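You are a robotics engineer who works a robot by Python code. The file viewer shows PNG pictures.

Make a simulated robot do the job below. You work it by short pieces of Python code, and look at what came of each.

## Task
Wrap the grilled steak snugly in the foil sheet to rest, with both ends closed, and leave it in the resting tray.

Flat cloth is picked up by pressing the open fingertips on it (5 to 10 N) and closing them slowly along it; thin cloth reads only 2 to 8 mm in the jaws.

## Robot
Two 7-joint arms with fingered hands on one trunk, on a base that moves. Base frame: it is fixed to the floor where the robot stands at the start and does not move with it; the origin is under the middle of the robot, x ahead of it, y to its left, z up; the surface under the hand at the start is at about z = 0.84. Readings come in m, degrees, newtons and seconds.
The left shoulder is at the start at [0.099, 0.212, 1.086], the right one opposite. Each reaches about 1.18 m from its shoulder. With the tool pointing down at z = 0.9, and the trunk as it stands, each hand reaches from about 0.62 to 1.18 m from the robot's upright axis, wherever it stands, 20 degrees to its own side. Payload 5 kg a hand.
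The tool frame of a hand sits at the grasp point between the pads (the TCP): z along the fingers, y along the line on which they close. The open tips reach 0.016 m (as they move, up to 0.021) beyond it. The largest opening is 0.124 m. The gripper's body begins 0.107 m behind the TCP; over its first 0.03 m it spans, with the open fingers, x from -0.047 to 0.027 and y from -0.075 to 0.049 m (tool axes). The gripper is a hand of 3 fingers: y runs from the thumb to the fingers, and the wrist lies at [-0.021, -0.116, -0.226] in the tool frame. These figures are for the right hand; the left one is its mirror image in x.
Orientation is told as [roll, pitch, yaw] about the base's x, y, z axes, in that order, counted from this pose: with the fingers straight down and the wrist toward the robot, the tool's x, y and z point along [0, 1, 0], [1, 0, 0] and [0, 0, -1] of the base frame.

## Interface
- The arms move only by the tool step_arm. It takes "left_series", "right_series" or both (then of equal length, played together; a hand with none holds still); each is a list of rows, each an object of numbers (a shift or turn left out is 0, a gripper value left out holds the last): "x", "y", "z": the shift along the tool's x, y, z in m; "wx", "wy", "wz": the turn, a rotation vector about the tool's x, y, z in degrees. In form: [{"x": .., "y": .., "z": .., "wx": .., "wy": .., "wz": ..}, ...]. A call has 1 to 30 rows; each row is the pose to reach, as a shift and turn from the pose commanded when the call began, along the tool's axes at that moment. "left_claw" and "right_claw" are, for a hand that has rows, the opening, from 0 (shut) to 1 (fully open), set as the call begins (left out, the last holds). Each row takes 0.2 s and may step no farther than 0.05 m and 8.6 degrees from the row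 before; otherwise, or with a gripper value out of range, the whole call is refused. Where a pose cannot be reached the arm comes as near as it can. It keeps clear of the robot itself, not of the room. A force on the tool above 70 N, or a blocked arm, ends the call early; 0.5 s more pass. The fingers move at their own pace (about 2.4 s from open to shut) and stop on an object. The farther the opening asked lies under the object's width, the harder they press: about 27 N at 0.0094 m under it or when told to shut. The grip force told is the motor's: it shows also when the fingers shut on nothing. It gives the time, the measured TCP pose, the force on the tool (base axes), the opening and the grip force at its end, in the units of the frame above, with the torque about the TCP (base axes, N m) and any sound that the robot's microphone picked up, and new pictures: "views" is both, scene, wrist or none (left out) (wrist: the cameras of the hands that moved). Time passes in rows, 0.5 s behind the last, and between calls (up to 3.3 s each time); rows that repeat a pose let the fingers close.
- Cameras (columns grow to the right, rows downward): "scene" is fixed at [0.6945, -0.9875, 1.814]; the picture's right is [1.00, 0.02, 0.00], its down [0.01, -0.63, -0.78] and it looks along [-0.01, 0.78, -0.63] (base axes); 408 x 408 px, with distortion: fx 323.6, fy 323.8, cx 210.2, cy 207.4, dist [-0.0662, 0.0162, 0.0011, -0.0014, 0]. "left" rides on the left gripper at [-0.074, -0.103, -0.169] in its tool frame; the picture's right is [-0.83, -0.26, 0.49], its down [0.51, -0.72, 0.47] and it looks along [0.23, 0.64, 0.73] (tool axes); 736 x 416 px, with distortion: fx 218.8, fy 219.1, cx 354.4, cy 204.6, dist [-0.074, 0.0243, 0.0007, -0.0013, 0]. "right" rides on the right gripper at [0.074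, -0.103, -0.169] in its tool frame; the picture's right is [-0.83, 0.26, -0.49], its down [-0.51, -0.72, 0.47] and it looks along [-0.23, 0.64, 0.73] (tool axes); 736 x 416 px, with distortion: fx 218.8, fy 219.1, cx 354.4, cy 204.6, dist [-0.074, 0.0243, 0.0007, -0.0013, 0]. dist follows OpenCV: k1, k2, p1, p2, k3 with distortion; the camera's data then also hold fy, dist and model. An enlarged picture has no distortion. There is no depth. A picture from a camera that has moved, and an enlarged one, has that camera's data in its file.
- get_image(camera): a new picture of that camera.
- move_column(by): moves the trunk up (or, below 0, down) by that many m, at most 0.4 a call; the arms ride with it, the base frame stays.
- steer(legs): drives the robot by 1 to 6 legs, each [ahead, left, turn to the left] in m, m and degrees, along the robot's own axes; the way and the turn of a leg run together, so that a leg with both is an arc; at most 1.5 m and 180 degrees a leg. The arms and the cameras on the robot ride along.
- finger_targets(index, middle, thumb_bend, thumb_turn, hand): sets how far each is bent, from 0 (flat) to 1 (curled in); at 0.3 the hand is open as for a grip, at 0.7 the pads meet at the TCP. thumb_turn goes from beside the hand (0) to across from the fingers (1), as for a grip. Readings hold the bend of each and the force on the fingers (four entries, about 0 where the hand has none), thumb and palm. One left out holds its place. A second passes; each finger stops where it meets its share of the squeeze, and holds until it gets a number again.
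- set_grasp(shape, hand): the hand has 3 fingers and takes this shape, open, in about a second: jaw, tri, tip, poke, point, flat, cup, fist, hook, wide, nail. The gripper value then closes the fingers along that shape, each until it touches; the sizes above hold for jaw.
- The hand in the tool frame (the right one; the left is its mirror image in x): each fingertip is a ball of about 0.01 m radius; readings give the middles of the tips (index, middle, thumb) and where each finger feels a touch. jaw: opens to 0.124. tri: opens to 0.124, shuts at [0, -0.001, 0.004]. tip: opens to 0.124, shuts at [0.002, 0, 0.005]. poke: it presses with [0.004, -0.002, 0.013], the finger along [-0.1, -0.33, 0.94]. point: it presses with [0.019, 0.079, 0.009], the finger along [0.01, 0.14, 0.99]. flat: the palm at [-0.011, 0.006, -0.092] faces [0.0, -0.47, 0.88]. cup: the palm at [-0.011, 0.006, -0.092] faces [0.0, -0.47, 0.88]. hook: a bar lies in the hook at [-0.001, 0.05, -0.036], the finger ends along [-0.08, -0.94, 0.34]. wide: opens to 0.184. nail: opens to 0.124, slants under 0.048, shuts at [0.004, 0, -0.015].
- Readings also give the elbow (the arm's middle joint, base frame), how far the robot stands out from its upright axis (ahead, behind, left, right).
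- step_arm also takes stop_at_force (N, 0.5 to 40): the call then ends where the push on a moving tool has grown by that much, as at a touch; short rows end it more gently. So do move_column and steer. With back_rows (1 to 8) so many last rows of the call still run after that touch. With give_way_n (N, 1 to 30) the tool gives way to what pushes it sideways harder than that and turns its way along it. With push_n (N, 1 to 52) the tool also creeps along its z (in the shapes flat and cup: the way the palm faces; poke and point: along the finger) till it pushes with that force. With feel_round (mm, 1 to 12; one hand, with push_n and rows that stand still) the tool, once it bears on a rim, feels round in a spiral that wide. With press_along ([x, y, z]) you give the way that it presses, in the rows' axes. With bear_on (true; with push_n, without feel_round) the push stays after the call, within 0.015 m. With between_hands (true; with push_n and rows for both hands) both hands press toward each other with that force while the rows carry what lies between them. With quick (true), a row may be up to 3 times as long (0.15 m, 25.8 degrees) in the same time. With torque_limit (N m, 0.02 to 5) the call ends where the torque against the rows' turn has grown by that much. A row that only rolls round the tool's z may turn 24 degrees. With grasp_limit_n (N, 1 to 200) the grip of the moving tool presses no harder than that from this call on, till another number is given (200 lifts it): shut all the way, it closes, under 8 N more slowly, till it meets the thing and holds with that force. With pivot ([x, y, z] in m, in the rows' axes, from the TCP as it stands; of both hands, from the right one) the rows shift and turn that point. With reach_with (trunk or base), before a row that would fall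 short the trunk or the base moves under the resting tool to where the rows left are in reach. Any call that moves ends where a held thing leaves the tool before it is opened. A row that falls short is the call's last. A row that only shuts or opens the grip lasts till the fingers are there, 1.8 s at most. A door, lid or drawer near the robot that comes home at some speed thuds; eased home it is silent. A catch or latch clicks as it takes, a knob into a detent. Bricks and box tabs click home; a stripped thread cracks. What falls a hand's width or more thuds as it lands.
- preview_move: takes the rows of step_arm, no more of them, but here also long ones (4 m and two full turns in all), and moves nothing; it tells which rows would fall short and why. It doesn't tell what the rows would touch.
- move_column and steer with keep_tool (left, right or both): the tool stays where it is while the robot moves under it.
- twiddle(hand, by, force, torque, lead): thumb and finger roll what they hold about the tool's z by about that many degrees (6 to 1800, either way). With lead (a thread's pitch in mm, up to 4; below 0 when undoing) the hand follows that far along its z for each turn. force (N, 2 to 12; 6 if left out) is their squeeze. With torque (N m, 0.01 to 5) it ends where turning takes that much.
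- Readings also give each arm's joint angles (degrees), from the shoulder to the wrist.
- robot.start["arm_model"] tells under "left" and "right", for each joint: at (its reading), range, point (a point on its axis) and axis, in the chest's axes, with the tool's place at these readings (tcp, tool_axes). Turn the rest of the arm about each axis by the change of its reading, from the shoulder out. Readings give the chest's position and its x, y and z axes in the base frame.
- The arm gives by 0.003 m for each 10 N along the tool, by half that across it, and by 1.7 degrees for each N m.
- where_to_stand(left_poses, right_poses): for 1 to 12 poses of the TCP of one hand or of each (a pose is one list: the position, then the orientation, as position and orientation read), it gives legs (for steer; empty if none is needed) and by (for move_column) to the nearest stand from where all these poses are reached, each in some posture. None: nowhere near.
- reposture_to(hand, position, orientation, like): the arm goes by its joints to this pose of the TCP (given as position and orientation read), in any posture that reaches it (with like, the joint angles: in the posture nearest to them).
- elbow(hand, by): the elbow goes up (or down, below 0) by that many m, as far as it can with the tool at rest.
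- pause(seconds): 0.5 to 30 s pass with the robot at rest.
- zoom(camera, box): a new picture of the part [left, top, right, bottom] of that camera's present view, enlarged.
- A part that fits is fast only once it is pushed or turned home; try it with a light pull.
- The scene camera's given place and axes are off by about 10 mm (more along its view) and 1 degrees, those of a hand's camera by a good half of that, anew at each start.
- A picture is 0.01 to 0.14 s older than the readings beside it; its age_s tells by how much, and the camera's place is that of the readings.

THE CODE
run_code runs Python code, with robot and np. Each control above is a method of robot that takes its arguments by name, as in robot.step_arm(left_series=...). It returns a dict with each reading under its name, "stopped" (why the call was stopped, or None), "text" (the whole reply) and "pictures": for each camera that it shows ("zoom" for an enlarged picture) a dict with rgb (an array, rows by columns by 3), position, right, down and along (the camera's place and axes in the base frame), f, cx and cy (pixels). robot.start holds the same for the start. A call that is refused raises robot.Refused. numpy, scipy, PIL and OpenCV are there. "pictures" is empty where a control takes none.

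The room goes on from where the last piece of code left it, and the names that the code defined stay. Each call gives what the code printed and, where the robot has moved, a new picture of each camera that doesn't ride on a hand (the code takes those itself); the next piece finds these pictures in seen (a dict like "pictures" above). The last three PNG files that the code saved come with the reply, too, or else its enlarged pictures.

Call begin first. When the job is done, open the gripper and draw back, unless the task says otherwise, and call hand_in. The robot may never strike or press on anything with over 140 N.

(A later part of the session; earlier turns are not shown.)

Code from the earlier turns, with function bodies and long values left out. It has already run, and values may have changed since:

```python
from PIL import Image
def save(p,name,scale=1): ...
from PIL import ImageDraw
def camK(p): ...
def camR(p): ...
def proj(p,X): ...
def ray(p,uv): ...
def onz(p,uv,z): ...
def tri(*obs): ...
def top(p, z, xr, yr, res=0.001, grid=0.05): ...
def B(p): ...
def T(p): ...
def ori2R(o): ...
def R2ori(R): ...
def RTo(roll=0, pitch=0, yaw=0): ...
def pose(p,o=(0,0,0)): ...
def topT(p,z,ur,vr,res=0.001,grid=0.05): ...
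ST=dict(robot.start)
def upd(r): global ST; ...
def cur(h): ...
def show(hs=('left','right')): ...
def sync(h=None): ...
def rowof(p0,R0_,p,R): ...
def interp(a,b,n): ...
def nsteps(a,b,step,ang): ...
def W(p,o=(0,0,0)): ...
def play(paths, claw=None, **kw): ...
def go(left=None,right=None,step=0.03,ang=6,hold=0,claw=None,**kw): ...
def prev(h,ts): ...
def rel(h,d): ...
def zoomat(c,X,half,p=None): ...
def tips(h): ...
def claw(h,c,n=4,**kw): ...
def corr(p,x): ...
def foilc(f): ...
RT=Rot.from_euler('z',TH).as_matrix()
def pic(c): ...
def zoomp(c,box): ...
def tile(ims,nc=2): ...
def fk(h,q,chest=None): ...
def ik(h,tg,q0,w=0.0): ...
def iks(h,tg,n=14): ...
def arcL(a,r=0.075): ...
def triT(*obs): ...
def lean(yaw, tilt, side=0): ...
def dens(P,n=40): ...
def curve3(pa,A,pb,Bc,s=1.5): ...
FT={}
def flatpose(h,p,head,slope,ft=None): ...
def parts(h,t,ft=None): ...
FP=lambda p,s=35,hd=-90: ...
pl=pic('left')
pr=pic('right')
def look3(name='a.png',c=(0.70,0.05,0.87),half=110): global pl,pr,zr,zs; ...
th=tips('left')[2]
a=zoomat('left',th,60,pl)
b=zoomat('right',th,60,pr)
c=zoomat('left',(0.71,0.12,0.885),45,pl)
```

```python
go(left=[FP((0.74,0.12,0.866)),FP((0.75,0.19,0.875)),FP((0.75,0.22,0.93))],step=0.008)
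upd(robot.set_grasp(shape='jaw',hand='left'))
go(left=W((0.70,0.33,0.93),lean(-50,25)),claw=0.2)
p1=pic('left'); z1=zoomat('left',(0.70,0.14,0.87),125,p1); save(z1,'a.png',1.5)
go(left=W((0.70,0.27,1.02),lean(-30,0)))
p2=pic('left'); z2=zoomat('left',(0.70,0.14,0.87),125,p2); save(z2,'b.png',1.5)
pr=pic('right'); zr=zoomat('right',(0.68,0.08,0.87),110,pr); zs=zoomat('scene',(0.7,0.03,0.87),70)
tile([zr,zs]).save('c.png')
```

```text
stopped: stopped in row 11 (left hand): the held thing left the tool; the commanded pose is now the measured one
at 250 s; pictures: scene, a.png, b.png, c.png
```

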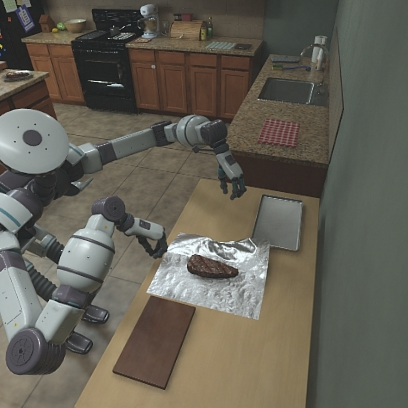

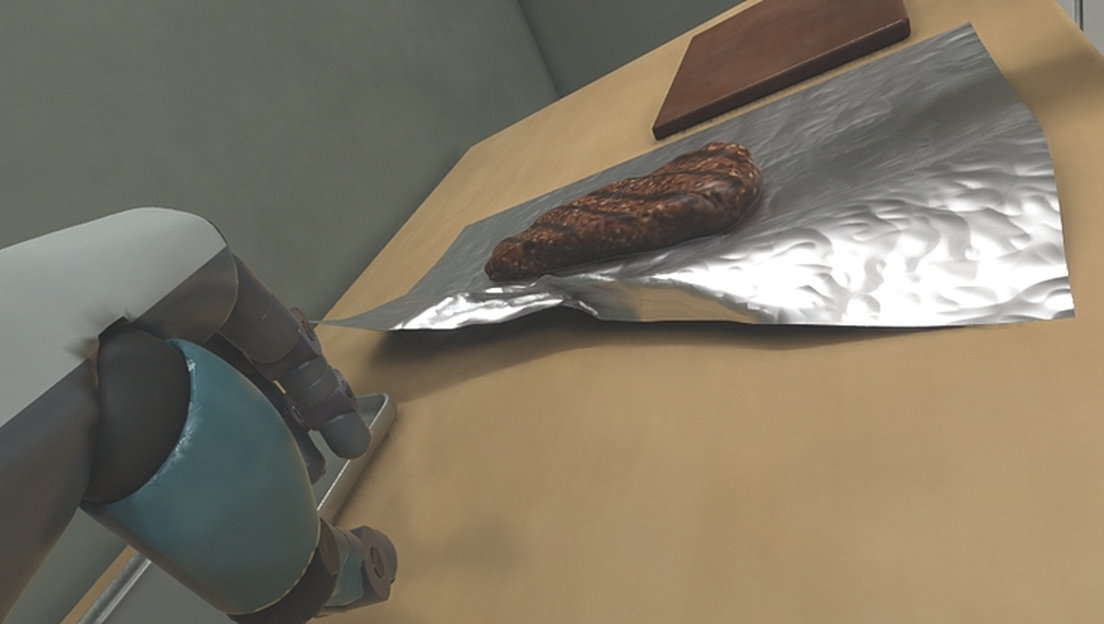

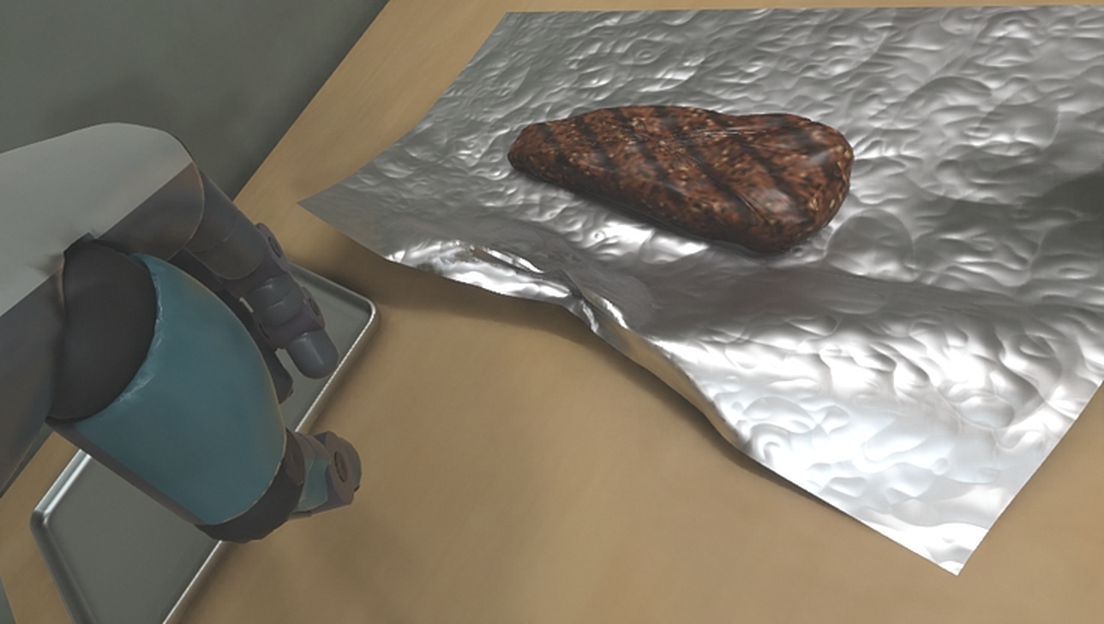

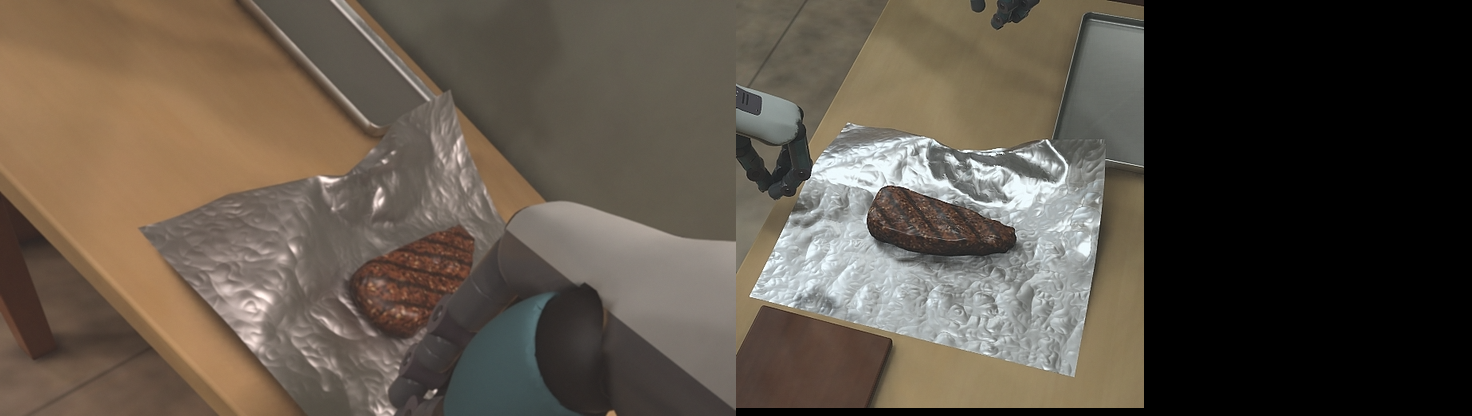

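```python
upd(robot.set_grasp(shape='flat',hand='left'))
upd(robot.finger_targets(thumb_bend=0.35,thumb_turn=0.12,hand='left')); upd(robot.pause(seconds=4))
F2=np.array(ST['left_fingertips']); print(F2,ST['left_bend'])
def prong(h,ft,F,dirTF,slope):
    # F: place of index tip; dirTF: direction thumb->index in table axes; slope of the fingers
    e1=ft[0]-ft[2]; e1/=np.linalg.norm(e1); f=np.array([0,0.72,0.69]); e2=f-e1*(e1@f); e2/=np.linalg.norm(e2)
    w1=np.array(dirTF,float); w1/=np.linalg.norm(w1)
    fw=np.cross(w1,[0,0,1.])*(1 if h=='left' else -1); fw/=np.linalg.norm(fw); dn=np.cross(w1,fw); dn*=-np.sign(dn[2])
    s=np.radians(slope); w2=fw*np.cos(s)+dn*np.sin(s)
    R=RT@np.c_[w1,w2,np.cross(w1,w2)]@np.c_[e1,e2,np.cross(e1,e2)].T
    return (B(F)-R@ft[0],R)
for s in (40,50,60):
    t=prong('left',F2,(0.79,0.115,0.875),(0.18,-0.06,0.022),s); print(s,parts('left',t,F2))
    t=prong('left',F2,(0.79,0.0,0.885),(1,0,0),s); print(s,parts('left',t,F2), np.round(ik('left',t,np.array(ST['left_joint angles']),0.01)[0]))
```

```text
[[-0.0171  0.1192 -0.0298]
 [ 0.0154  0.1308 -0.0231]
 [-0.1203 -0.0097 -0.0632]] [0.0, 0.0, 0.34, 0.17]
40 {'i': array([0.79 , 0.115, 0.875]), 'm': array([0.824, 0.122, 0.874]), 'th': array([0.631, 0.168, 0.856]), 'wrist': array([0.657, 0.375, 0.974]), 'cam': array([0.598, 0.296, 0.922])}
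40 {'i': array([0.79 , 0.   , 0.885]), 'm': array([0.82 , 0.018, 0.881]), 'th': array([ 0.622, -0.   ,  0.885]), 'wrist': array([0.594, 0.205, 1.007]), 'cam': array([0.558, 0.111, 0.959])} [106.  47. -69. 105.  61. -48.  23.]
50 {'i': array([0.79 , 0.115, 0.875]), 'm': array([0.824, 0.123, 0.877]), 'th': array([0.631, 0.168, 0.856]), 'wrist': array([0.646, 0.354, 1.008]), 'cam': array([0.591, 0.283, 0.94 ])}
50 {'i': array([0.79 , 0.   , 0.885]), 'm': array([0.82 , 0.018, 0.884]), 'th': array([0.622, 0.   , 0.885]), 'wrist': array([0.594, 0.181, 1.041]), 'cam': array([0.558, 0.097, 0.978])} [112.  45. -72. 105.  59. -57.  22.]
60 {'i': array([0.79 , 0.115, 0.875]), 'm': array([0.824, 0.123, 0.88 ]), 'th': array([0.631, 0.168, 0.856]), 'wrist': array([0.633, 0.326, 1.036]), 'cam': array([0.584, 0.267, 0.955])}
60 {'i': array([0.79 , 0.   , 0.885]), 'm': array([0.82 , 0.018, 0.887]), 'th': array([ 0.622, -0.   ,  0.885]), 'wrist': array([0.594, 0.151, 1.07 ]), 'cam': array([0.558, 0.079, 0.993])} [117.  43. -75. 105.  58. -65.  20.]
at 256 s; pictures: scene
```

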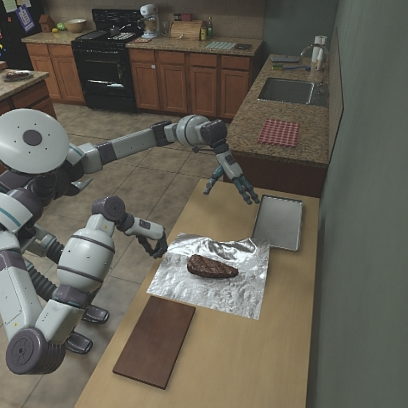

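```python
PR=lambda F,d,s=42: prong('left',F2,F,d,s)
go(left=[PR((0.775,0.24,0.94),(0.16,-0.075,0.0)),PR((0.775,0.19,0.862),(0.16,-0.075,0.0))],right=[W((0.45,-0.10,0.96),(0,0,20))]*2)
go(left=[PR((0.778,0.165,0.858),(0.16,-0.075,0.0)),PR((0.778,0.128,0.857),(0.16,-0.075,0.0)),PR((0.775,0.105,0.88),(0.16,-0.075,0.025))],step=0.006,ang=3,hold=1)
show('left'); print(tips('left'))
look3()
save(zoomat('left',tips('left')[2],70,pl),'b.png')
```

```text
left T [0.7498 0.2059 0.8082] ori [  4.9 -21.2 -64.2] F [-0.1 -0.1  0.1] gap 0.1827 gf 0.1 ff [0.0, 0.0, 0.0, 0.0, 0.0, 0.1] q [100.8, 51.5, -60.3, 88.0, 107.5, -47.8, -46.1]
[[0.7761 0.1066 0.8776]
 [0.8103 0.1098 0.8793]
 [0.6022 0.199  0.8585]]
at 263 s; pictures: scene, a.png, b.png
```

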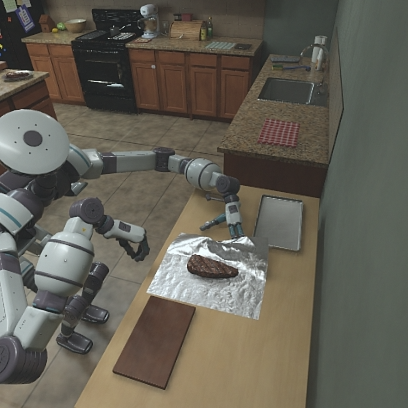

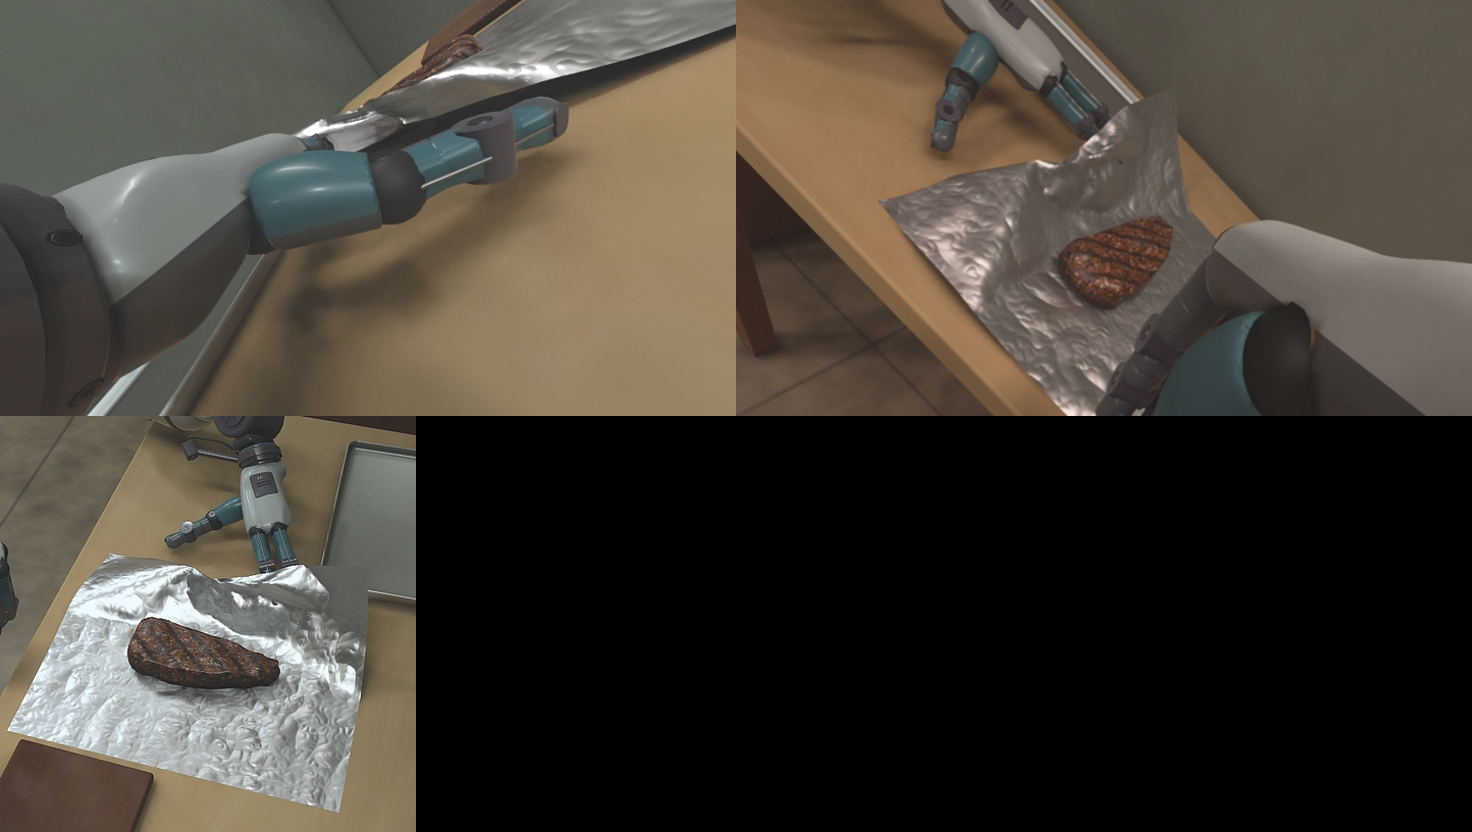

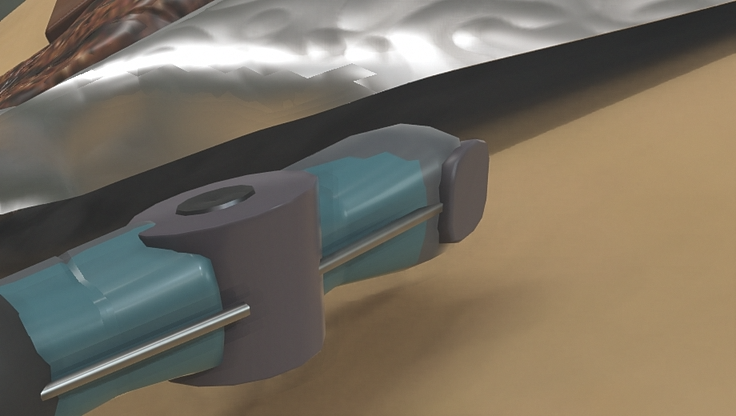

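```python
F2=np.array(ST['left_fingertips']); print(F2,ST['left_bend'])
go(left=[PR((0.775,0.092,0.888),(0.175,-0.085,0.034))],step=0.005,ang=3,hold=1)
print(tips('left'))
pl=pic('left'); pr=pic('right')
a=zoomat('left',tips('left')[2],90,pl); b=zoomat('right',(0.6,0.14,0.86),70,pr)
def mark(p,pts,col=(255,0,0)):
    I=Image.fromarray(p['rgb']); D=ImageDraw.Draw(I)
    for X in pts:
        u,v=proj(p,B(X))[0]; D.ellipse([u-2,v-2,u+2,v+2],fill=col)
    return I
pts=[(u,0.152,z) for u in (0.56,0.58,0.60,0.62) for z in (0.84,0.85,0.86,0.87,0.88)]
tile([mark(a,pts),mark(b,pts)]).save('a.png')
```

```text
[[-0.0171  0.1192 -0.0298]
 [ 0.0147  0.1309 -0.0243]
 [-0.1297 -0.0359 -0.0792]] [0.0, 0.0, 0.35, 0.15]
[[0.7736 0.0928 0.8856]
 [0.8074 0.0973 0.8893]
 [0.5984 0.1784 0.8513]]
at 265 s; pictures: scene, a.png
```

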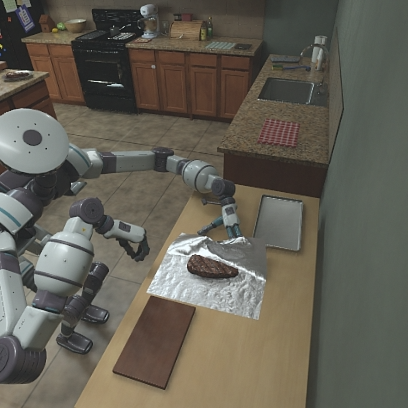

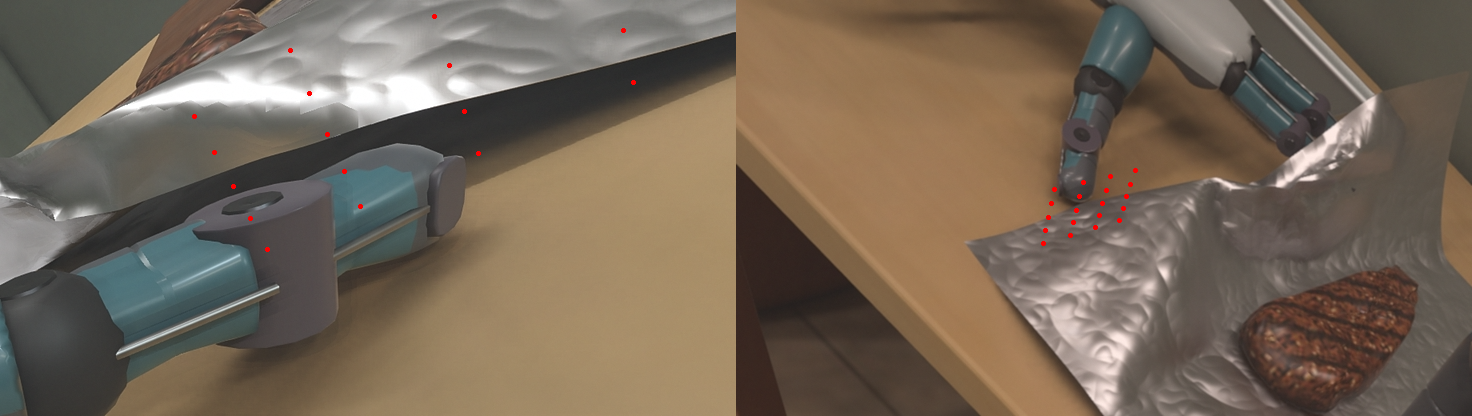

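```python
go(left=[PR((0.778,0.084,0.895),(0.175,-0.085,0.0415)),PR((0.785,0.084,0.893),(0.19,-0.035,0.040))],step=0.005,ang=2.5,hold=1)
show('left'); print(tips('left'))
look3()
```

```text
left T [0.7374 0.1695 0.8133] ori [  8.4 -26.5 -48.3] F [ 0.2 -0.5 -0.5] gap 0.183 gf 0.1 ff [0.0, 0.1, 0.0, 0.0, 0.0, 0.0] q [100.4, 55.6, -66.3, 103.1, 71.4, -30.3, -3.6]
[[0.7844 0.0847 0.8906]
 [0.8157 0.0981 0.8951]
 [0.5939 0.1202 0.8504]]
at 267 s; pictures: scene, a.png
```

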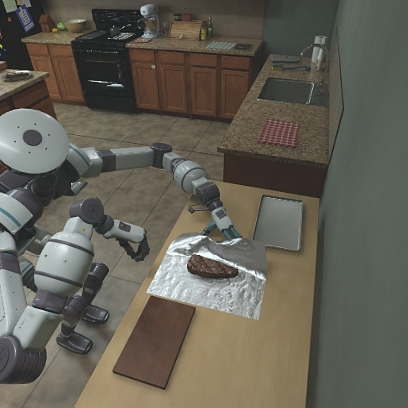

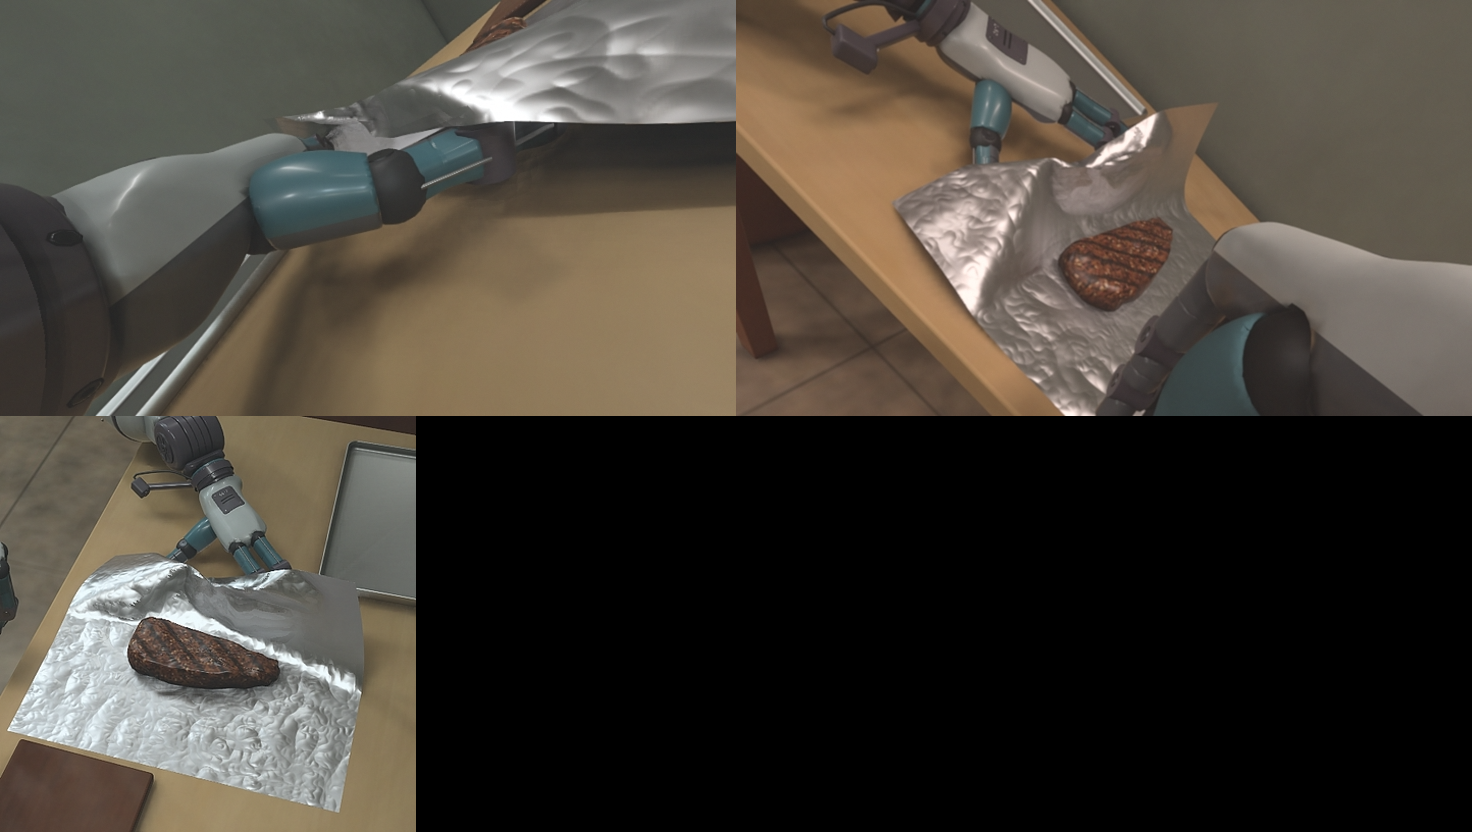

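```python
go(left=[PR((0.787,0.084,0.895),(0.195,-0.028,0.015)),PR((0.789,0.078,0.903),(0.197,-0.015,0.0)),PR((0.79,0.058,0.91),(0.197,-0.008,0.0))],step=0.005,ang=2.5,hold=1)
show('left'); print(tips('left'))
look3()
```

```text
left T [0.7162 0.1366 0.8453] ori [  1.2 -17.1 -37.4] F [0.6 0.6 0. ] gap 0.183 gf 0.0 ff [0.1, 0.0, 0.1, 0.1, 0.1, 0.0] q [106.5, 52.0, -66.9, 106.5, 64.0, -47.4, 17.7]
[[0.7891 0.0586 0.9085]
 [0.8185 0.0763 0.9073]
 [0.5914 0.0668 0.9078]]
at 270 s; pictures: scene, a.png
```

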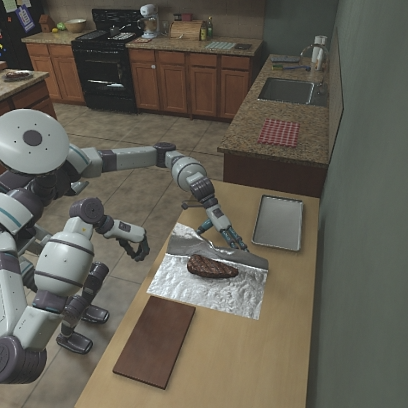

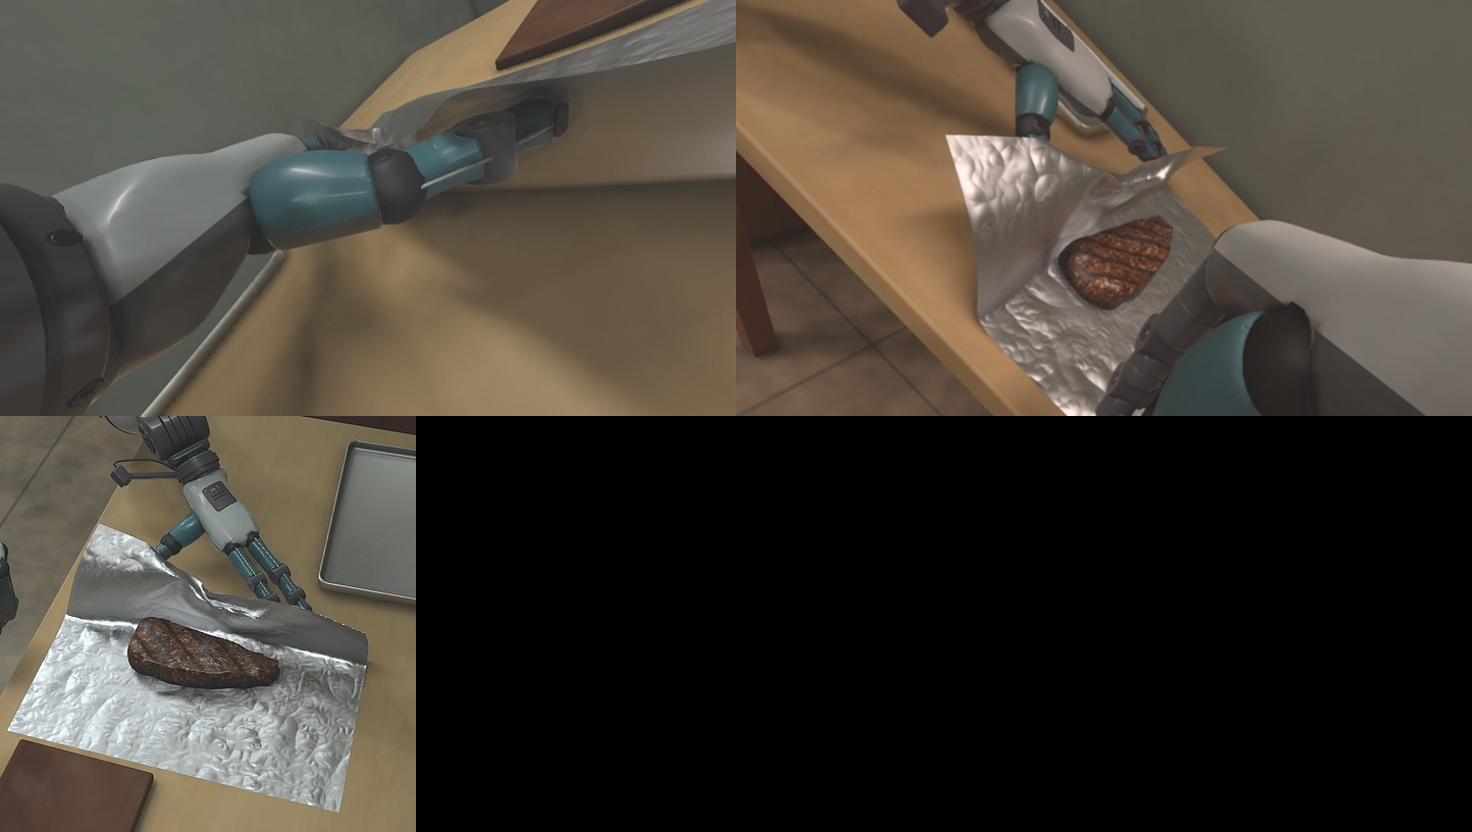

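```python
go(left=[PR((0.79,0.035,0.908),(0.197,0.0,0.0)),PR((0.79,0.012,0.90),(0.197,0.0,0.0)),PR((0.79,-0.005,0.89),(0.197,0.0,0.0))],step=0.005,ang=2.5,hold=1)
show('left'); print(tips('left'))
look3()
```

```text
stopped: stopped in row 8 (left hand): the held thing left the tool; the commanded pose is now the measured one
left T [0.7134 0.1117 0.8443] ori [  0.8 -17.1 -35.2] F [0.6 0.5 0.7] gap 0.183 gf 0.1 ff [0.0, 0.1, 0.0, 0.0, 0.0, 0.0] q [106.0, 49.6, -66.6, 107.9, 58.3, -49.9, 24.2]
STOPPED stopped in row 8 (left hand): the held thing left the tool; the commanded pose is now the measured one
[[0.7893 0.0367 0.9076]
 [0.818  0.0555 0.9062]
 [0.5914 0.0377 0.9077]]
at 273 s; pictures: scene, a.png
```

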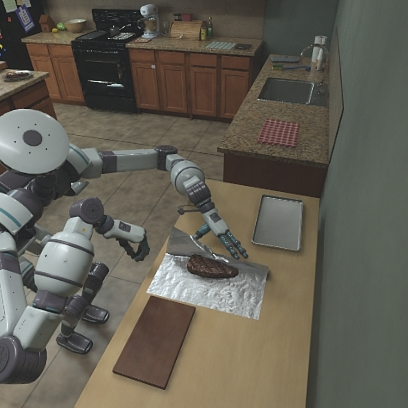

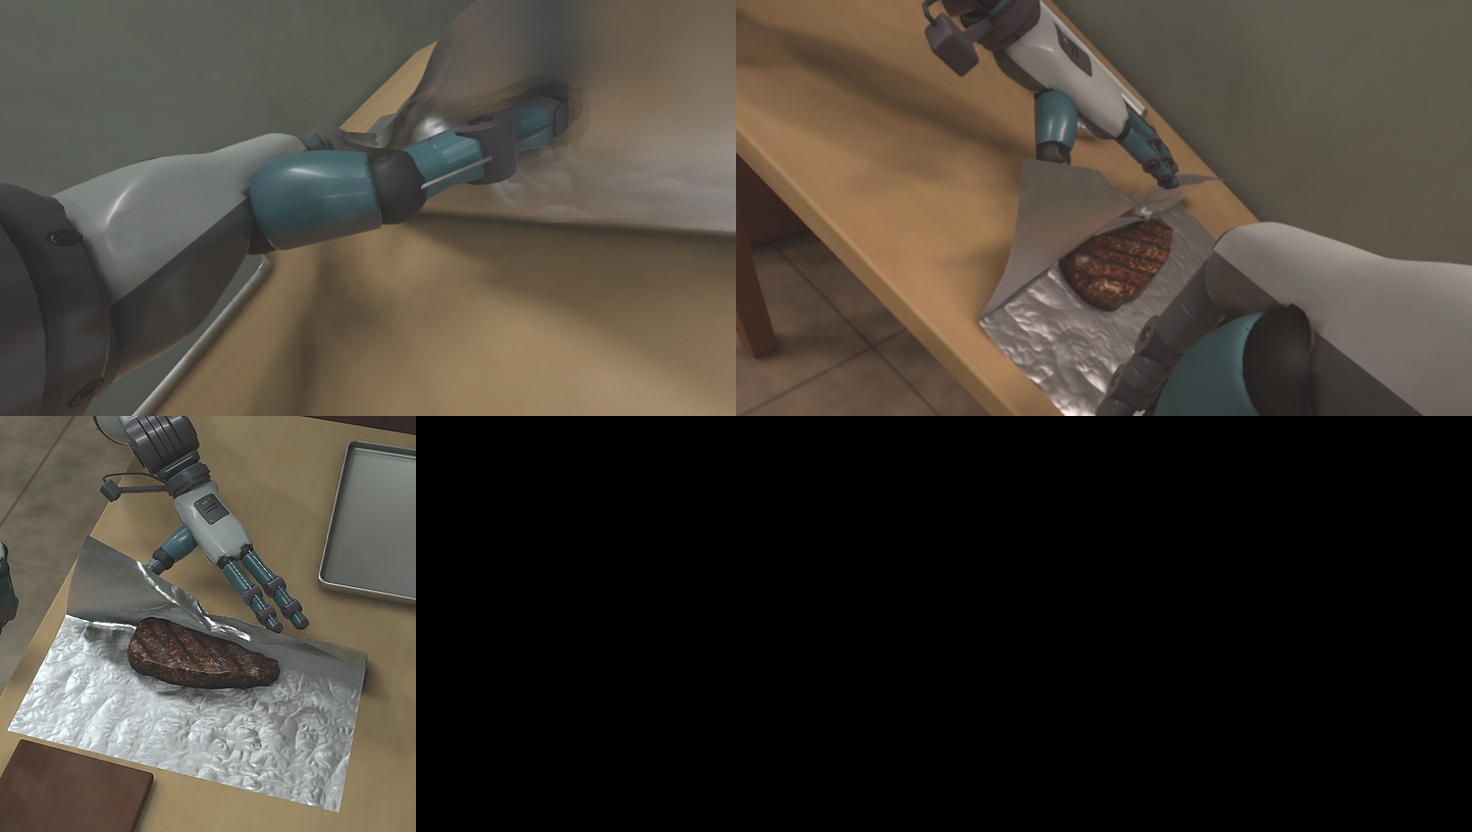

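```python
def go2(left=None,right=None,**kw):
    tg={h:(t if isinstance(t,list) else [t]) for h,t in (('left',left),('right',right)) if t is not None}
    m=len(next(iter(tg.values()))); hold=kw.pop('hold',0)
    for j in range(m):
        for k in range(5):
            r=go(**{h:tg[h][j] for h in tg},hold=hold if j==m-1 else 0,**kw)
            if not (r['stopped'] and 'held thing' in r['stopped']): break
        if r['stopped']: break
    return r
go2(left=[PR((0.79,0.012,0.902),(0.197,0.003,0.0)),PR((0.79,0.0,0.89),(0.197,0.003,0.0))],step=0.005,ang=2.5,hold=1)
show('left'); print(tips('left'))
look3()
```

```text
left T [0.7121 0.0742 0.8256] ori [  0.9 -17.  -34.2] F [ 0.4 -0.1  0.7] gap 0.183 gf 0.0 ff [0.1, 0.0, 0.0, 0.0, 0.1, 0.1] q [104.5, 45.7, -66.8, 108.1, 52.0, -51.8, 29.4]
[[ 0.7893  0.0005  0.8887]
 [ 0.8177  0.0197  0.8873]
 [ 0.5914 -0.0021  0.8889]]
at 276 s; pictures: scene, a.png
```

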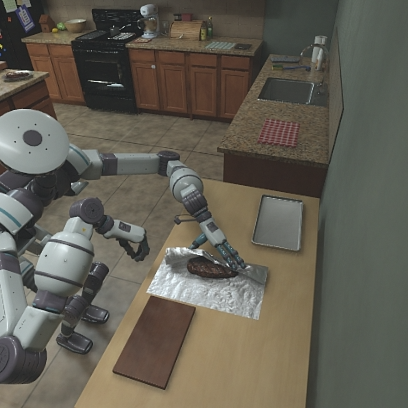

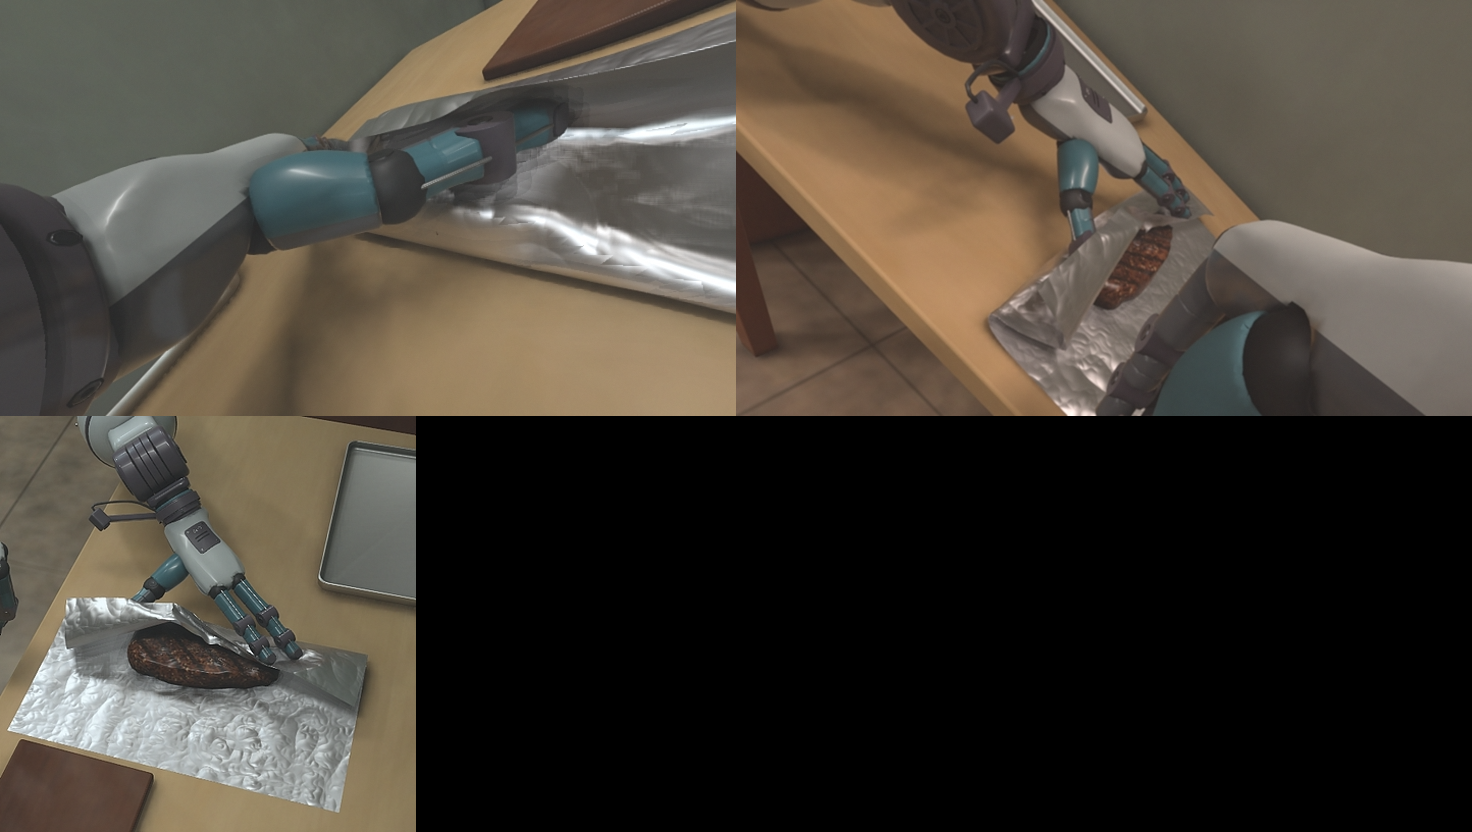

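```python
go(right=[W((0.55,-0.2,1.0),(0,0,35)),W((0.74,-0.17,0.96),(0,0,60))])
pr=pic('right'); zr=zoomat('right',(0.70,0.02,0.87),130,pr); save(zr,'a.png',1.5)
zs=zoomat('scene',(0.70,0.01,0.86),66); save(zs,'b.png',2)
topT(zs,0.87,(0.46,0.95),(-0.2,0.2),0.0007).save('c.png')
```

```text
at 279 s; pictures: scene, a.png, b.png, c.png
```

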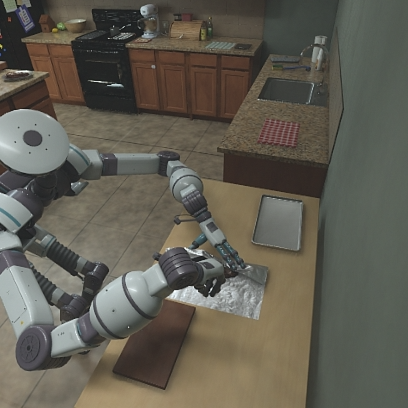

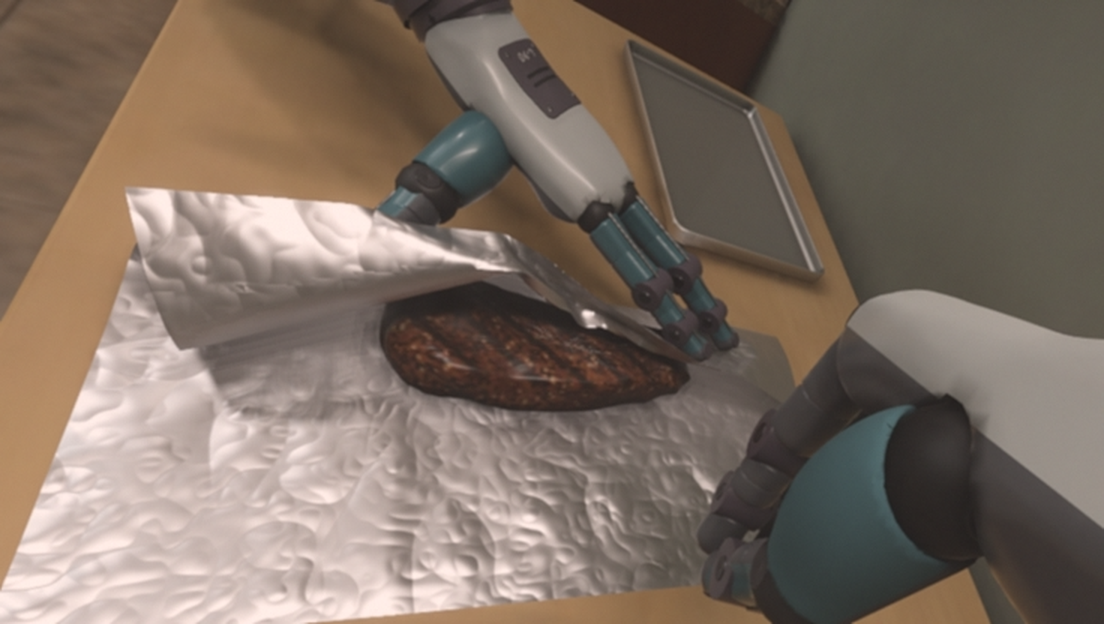

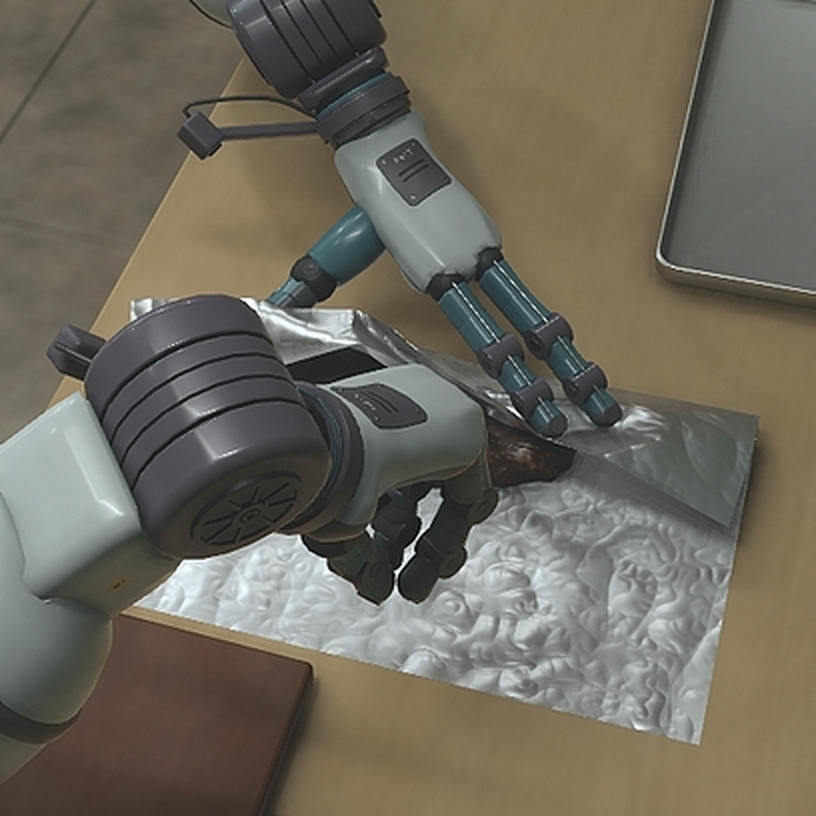

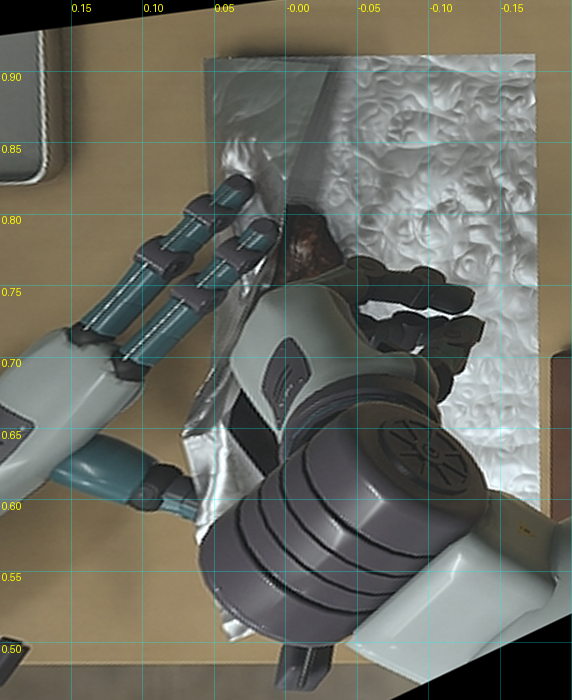

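```python
zA=zr
go(right=[W((0.55,-0.2,1.0),(0,0,35)),W((0.47,-0.10,0.92),(0,0,10))])
pr=pic('right'); zB=zoomat('right',(0.64,0.02,0.88),90,pr); save(zB,'a.png',1.5)
zs=zoomat('scene',(0.70,0.01,0.86),66); save(zs,'b.png',2)
```

```text
at 283 s; pictures: scene, a.png, b.png
```

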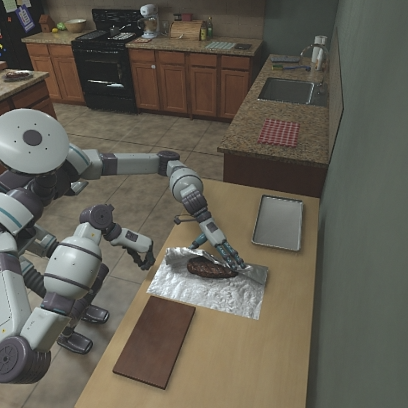

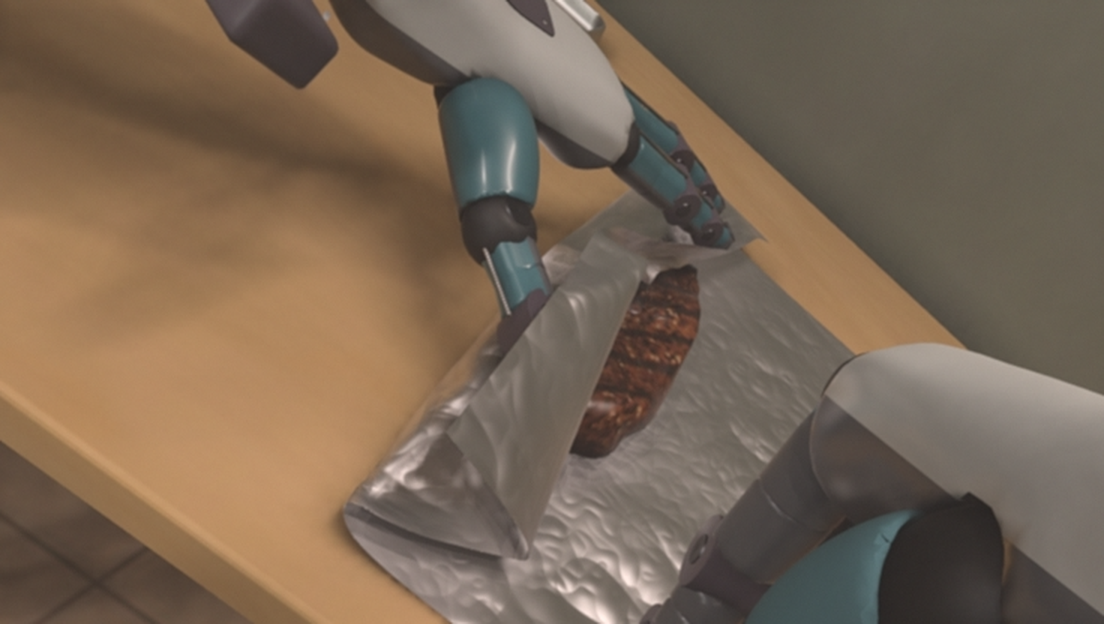

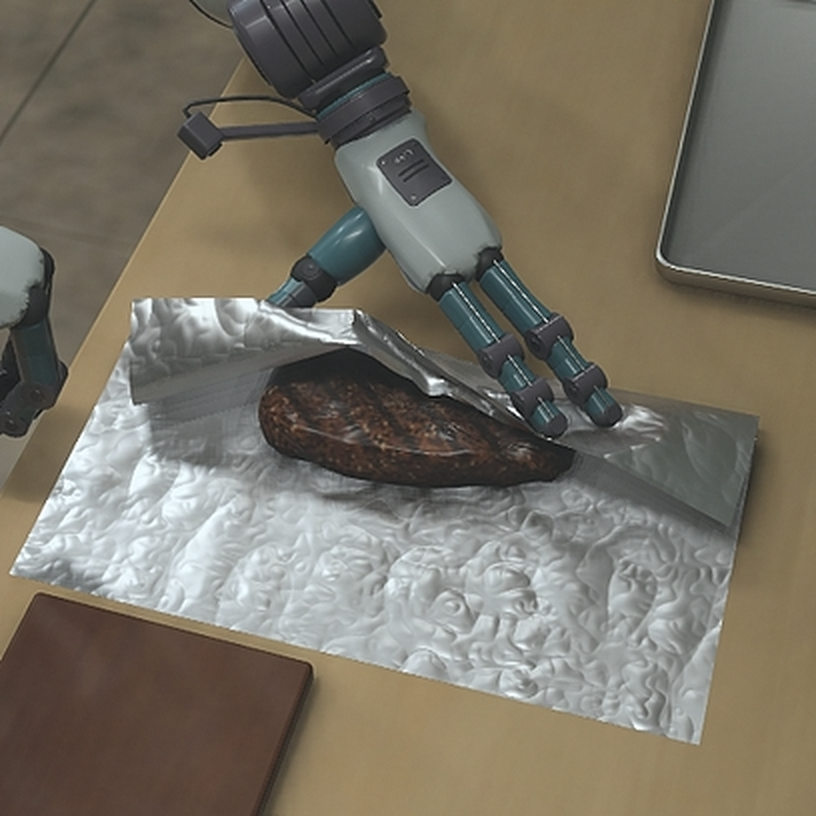

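```python
print('corner',triT((zA,(127,188),1.5),(zB,(447,432),1.5),(zs,(132,299),2)))
print('crease',triT((zA,(181,349),1.5),(zB,(526,558),1.5),(zs,(134,403),2)))
print('fold',triT((zA,(132,255),1.5),(zB,(346,511),1.5)))
print('hem peak',triT((zA,(508,237),1.5),(zB,(596,237),1.5),(zs,(354,310),2)))
print('kink',triT((zA,(590,325),1.5),(zs,(432,392),2)))
print('far corner',triT((zB,(767,239),1.5),(zs,(726,526),2)))
print('far fold',triT((zB,(655,175),1.5),(zs,(757,418),2)))
def onzT(p,uv,z,s=1): return np.round(T(onz(p,((uv[0]+0.5)/s-0.5,(uv[1]+0.5)/s-0.5),z)),3)
print(onzT(zs,(11,573),0.841,2),onzT(zs,(698,743),0.841,2))
```

```text
corner (array([0.5193, 0.0085, 0.9078]), [0.0011, 0.0001, 0.001])
crease (array([ 0.5339, -0.0359,  0.8628]), [0.0006, 0.0006, 0.0004])
fold (array([0.5055, 0.024 , 0.8531]), [0.0012, 0.0012])
hem peak (array([0.6602, 0.0298, 0.9173]), [0.0033, 0.0019, 0.0021])
kink (array([0.716 , 0.0025, 0.8912]), [0.0005, 0.0005])
far corner (array([ 0.9036, -0.0238,  0.8644]), [0.0016, 0.0016])
far fold (array([0.9076, 0.0738, 0.8448]), [0.003, 0.003])
[ 0.505 -0.16   0.841] [ 0.912 -0.155  0.841]
at 283 s; pictures: none, as the robot has not moved
```

```python
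go(right=W((0.44,-0.16,0.95),(0,0,15)))
go2(left=[PR((0.79,0.005,0.892),(0.197,-0.005,-0.012)),PR((0.79,0.005,0.892),(0.195,0.025,-0.018)),PR((0.788,0.003,0.89),(0.192,0.045,-0.010)),PR((0.786,0.0,0.888),(0.19,0.06,0.005))],step=0.005,ang=2.5,hold=1)
show('left'); print(tips('left'))
look3(c=(0.68,0.0,0.87),half=100)
```

```text
left T [0.6939 0.0495 0.8236] ori [  1.6 -18.1 -17.7] F [-1.4  0.7  0.6] gap 0.183 gf 0.1 ff [0.0, 0.1, 0.0, 0.0, 0.0, 0.1] q [103.8, 41.3, -68.5, 114.8, 31.8, -68.0, 54.4]
[[ 0.7877  0.0007  0.8885]
 [ 0.8094  0.0274  0.8877]
 [ 0.599  -0.0586  0.8843]]
at 288 s; pictures: scene, a.png
```

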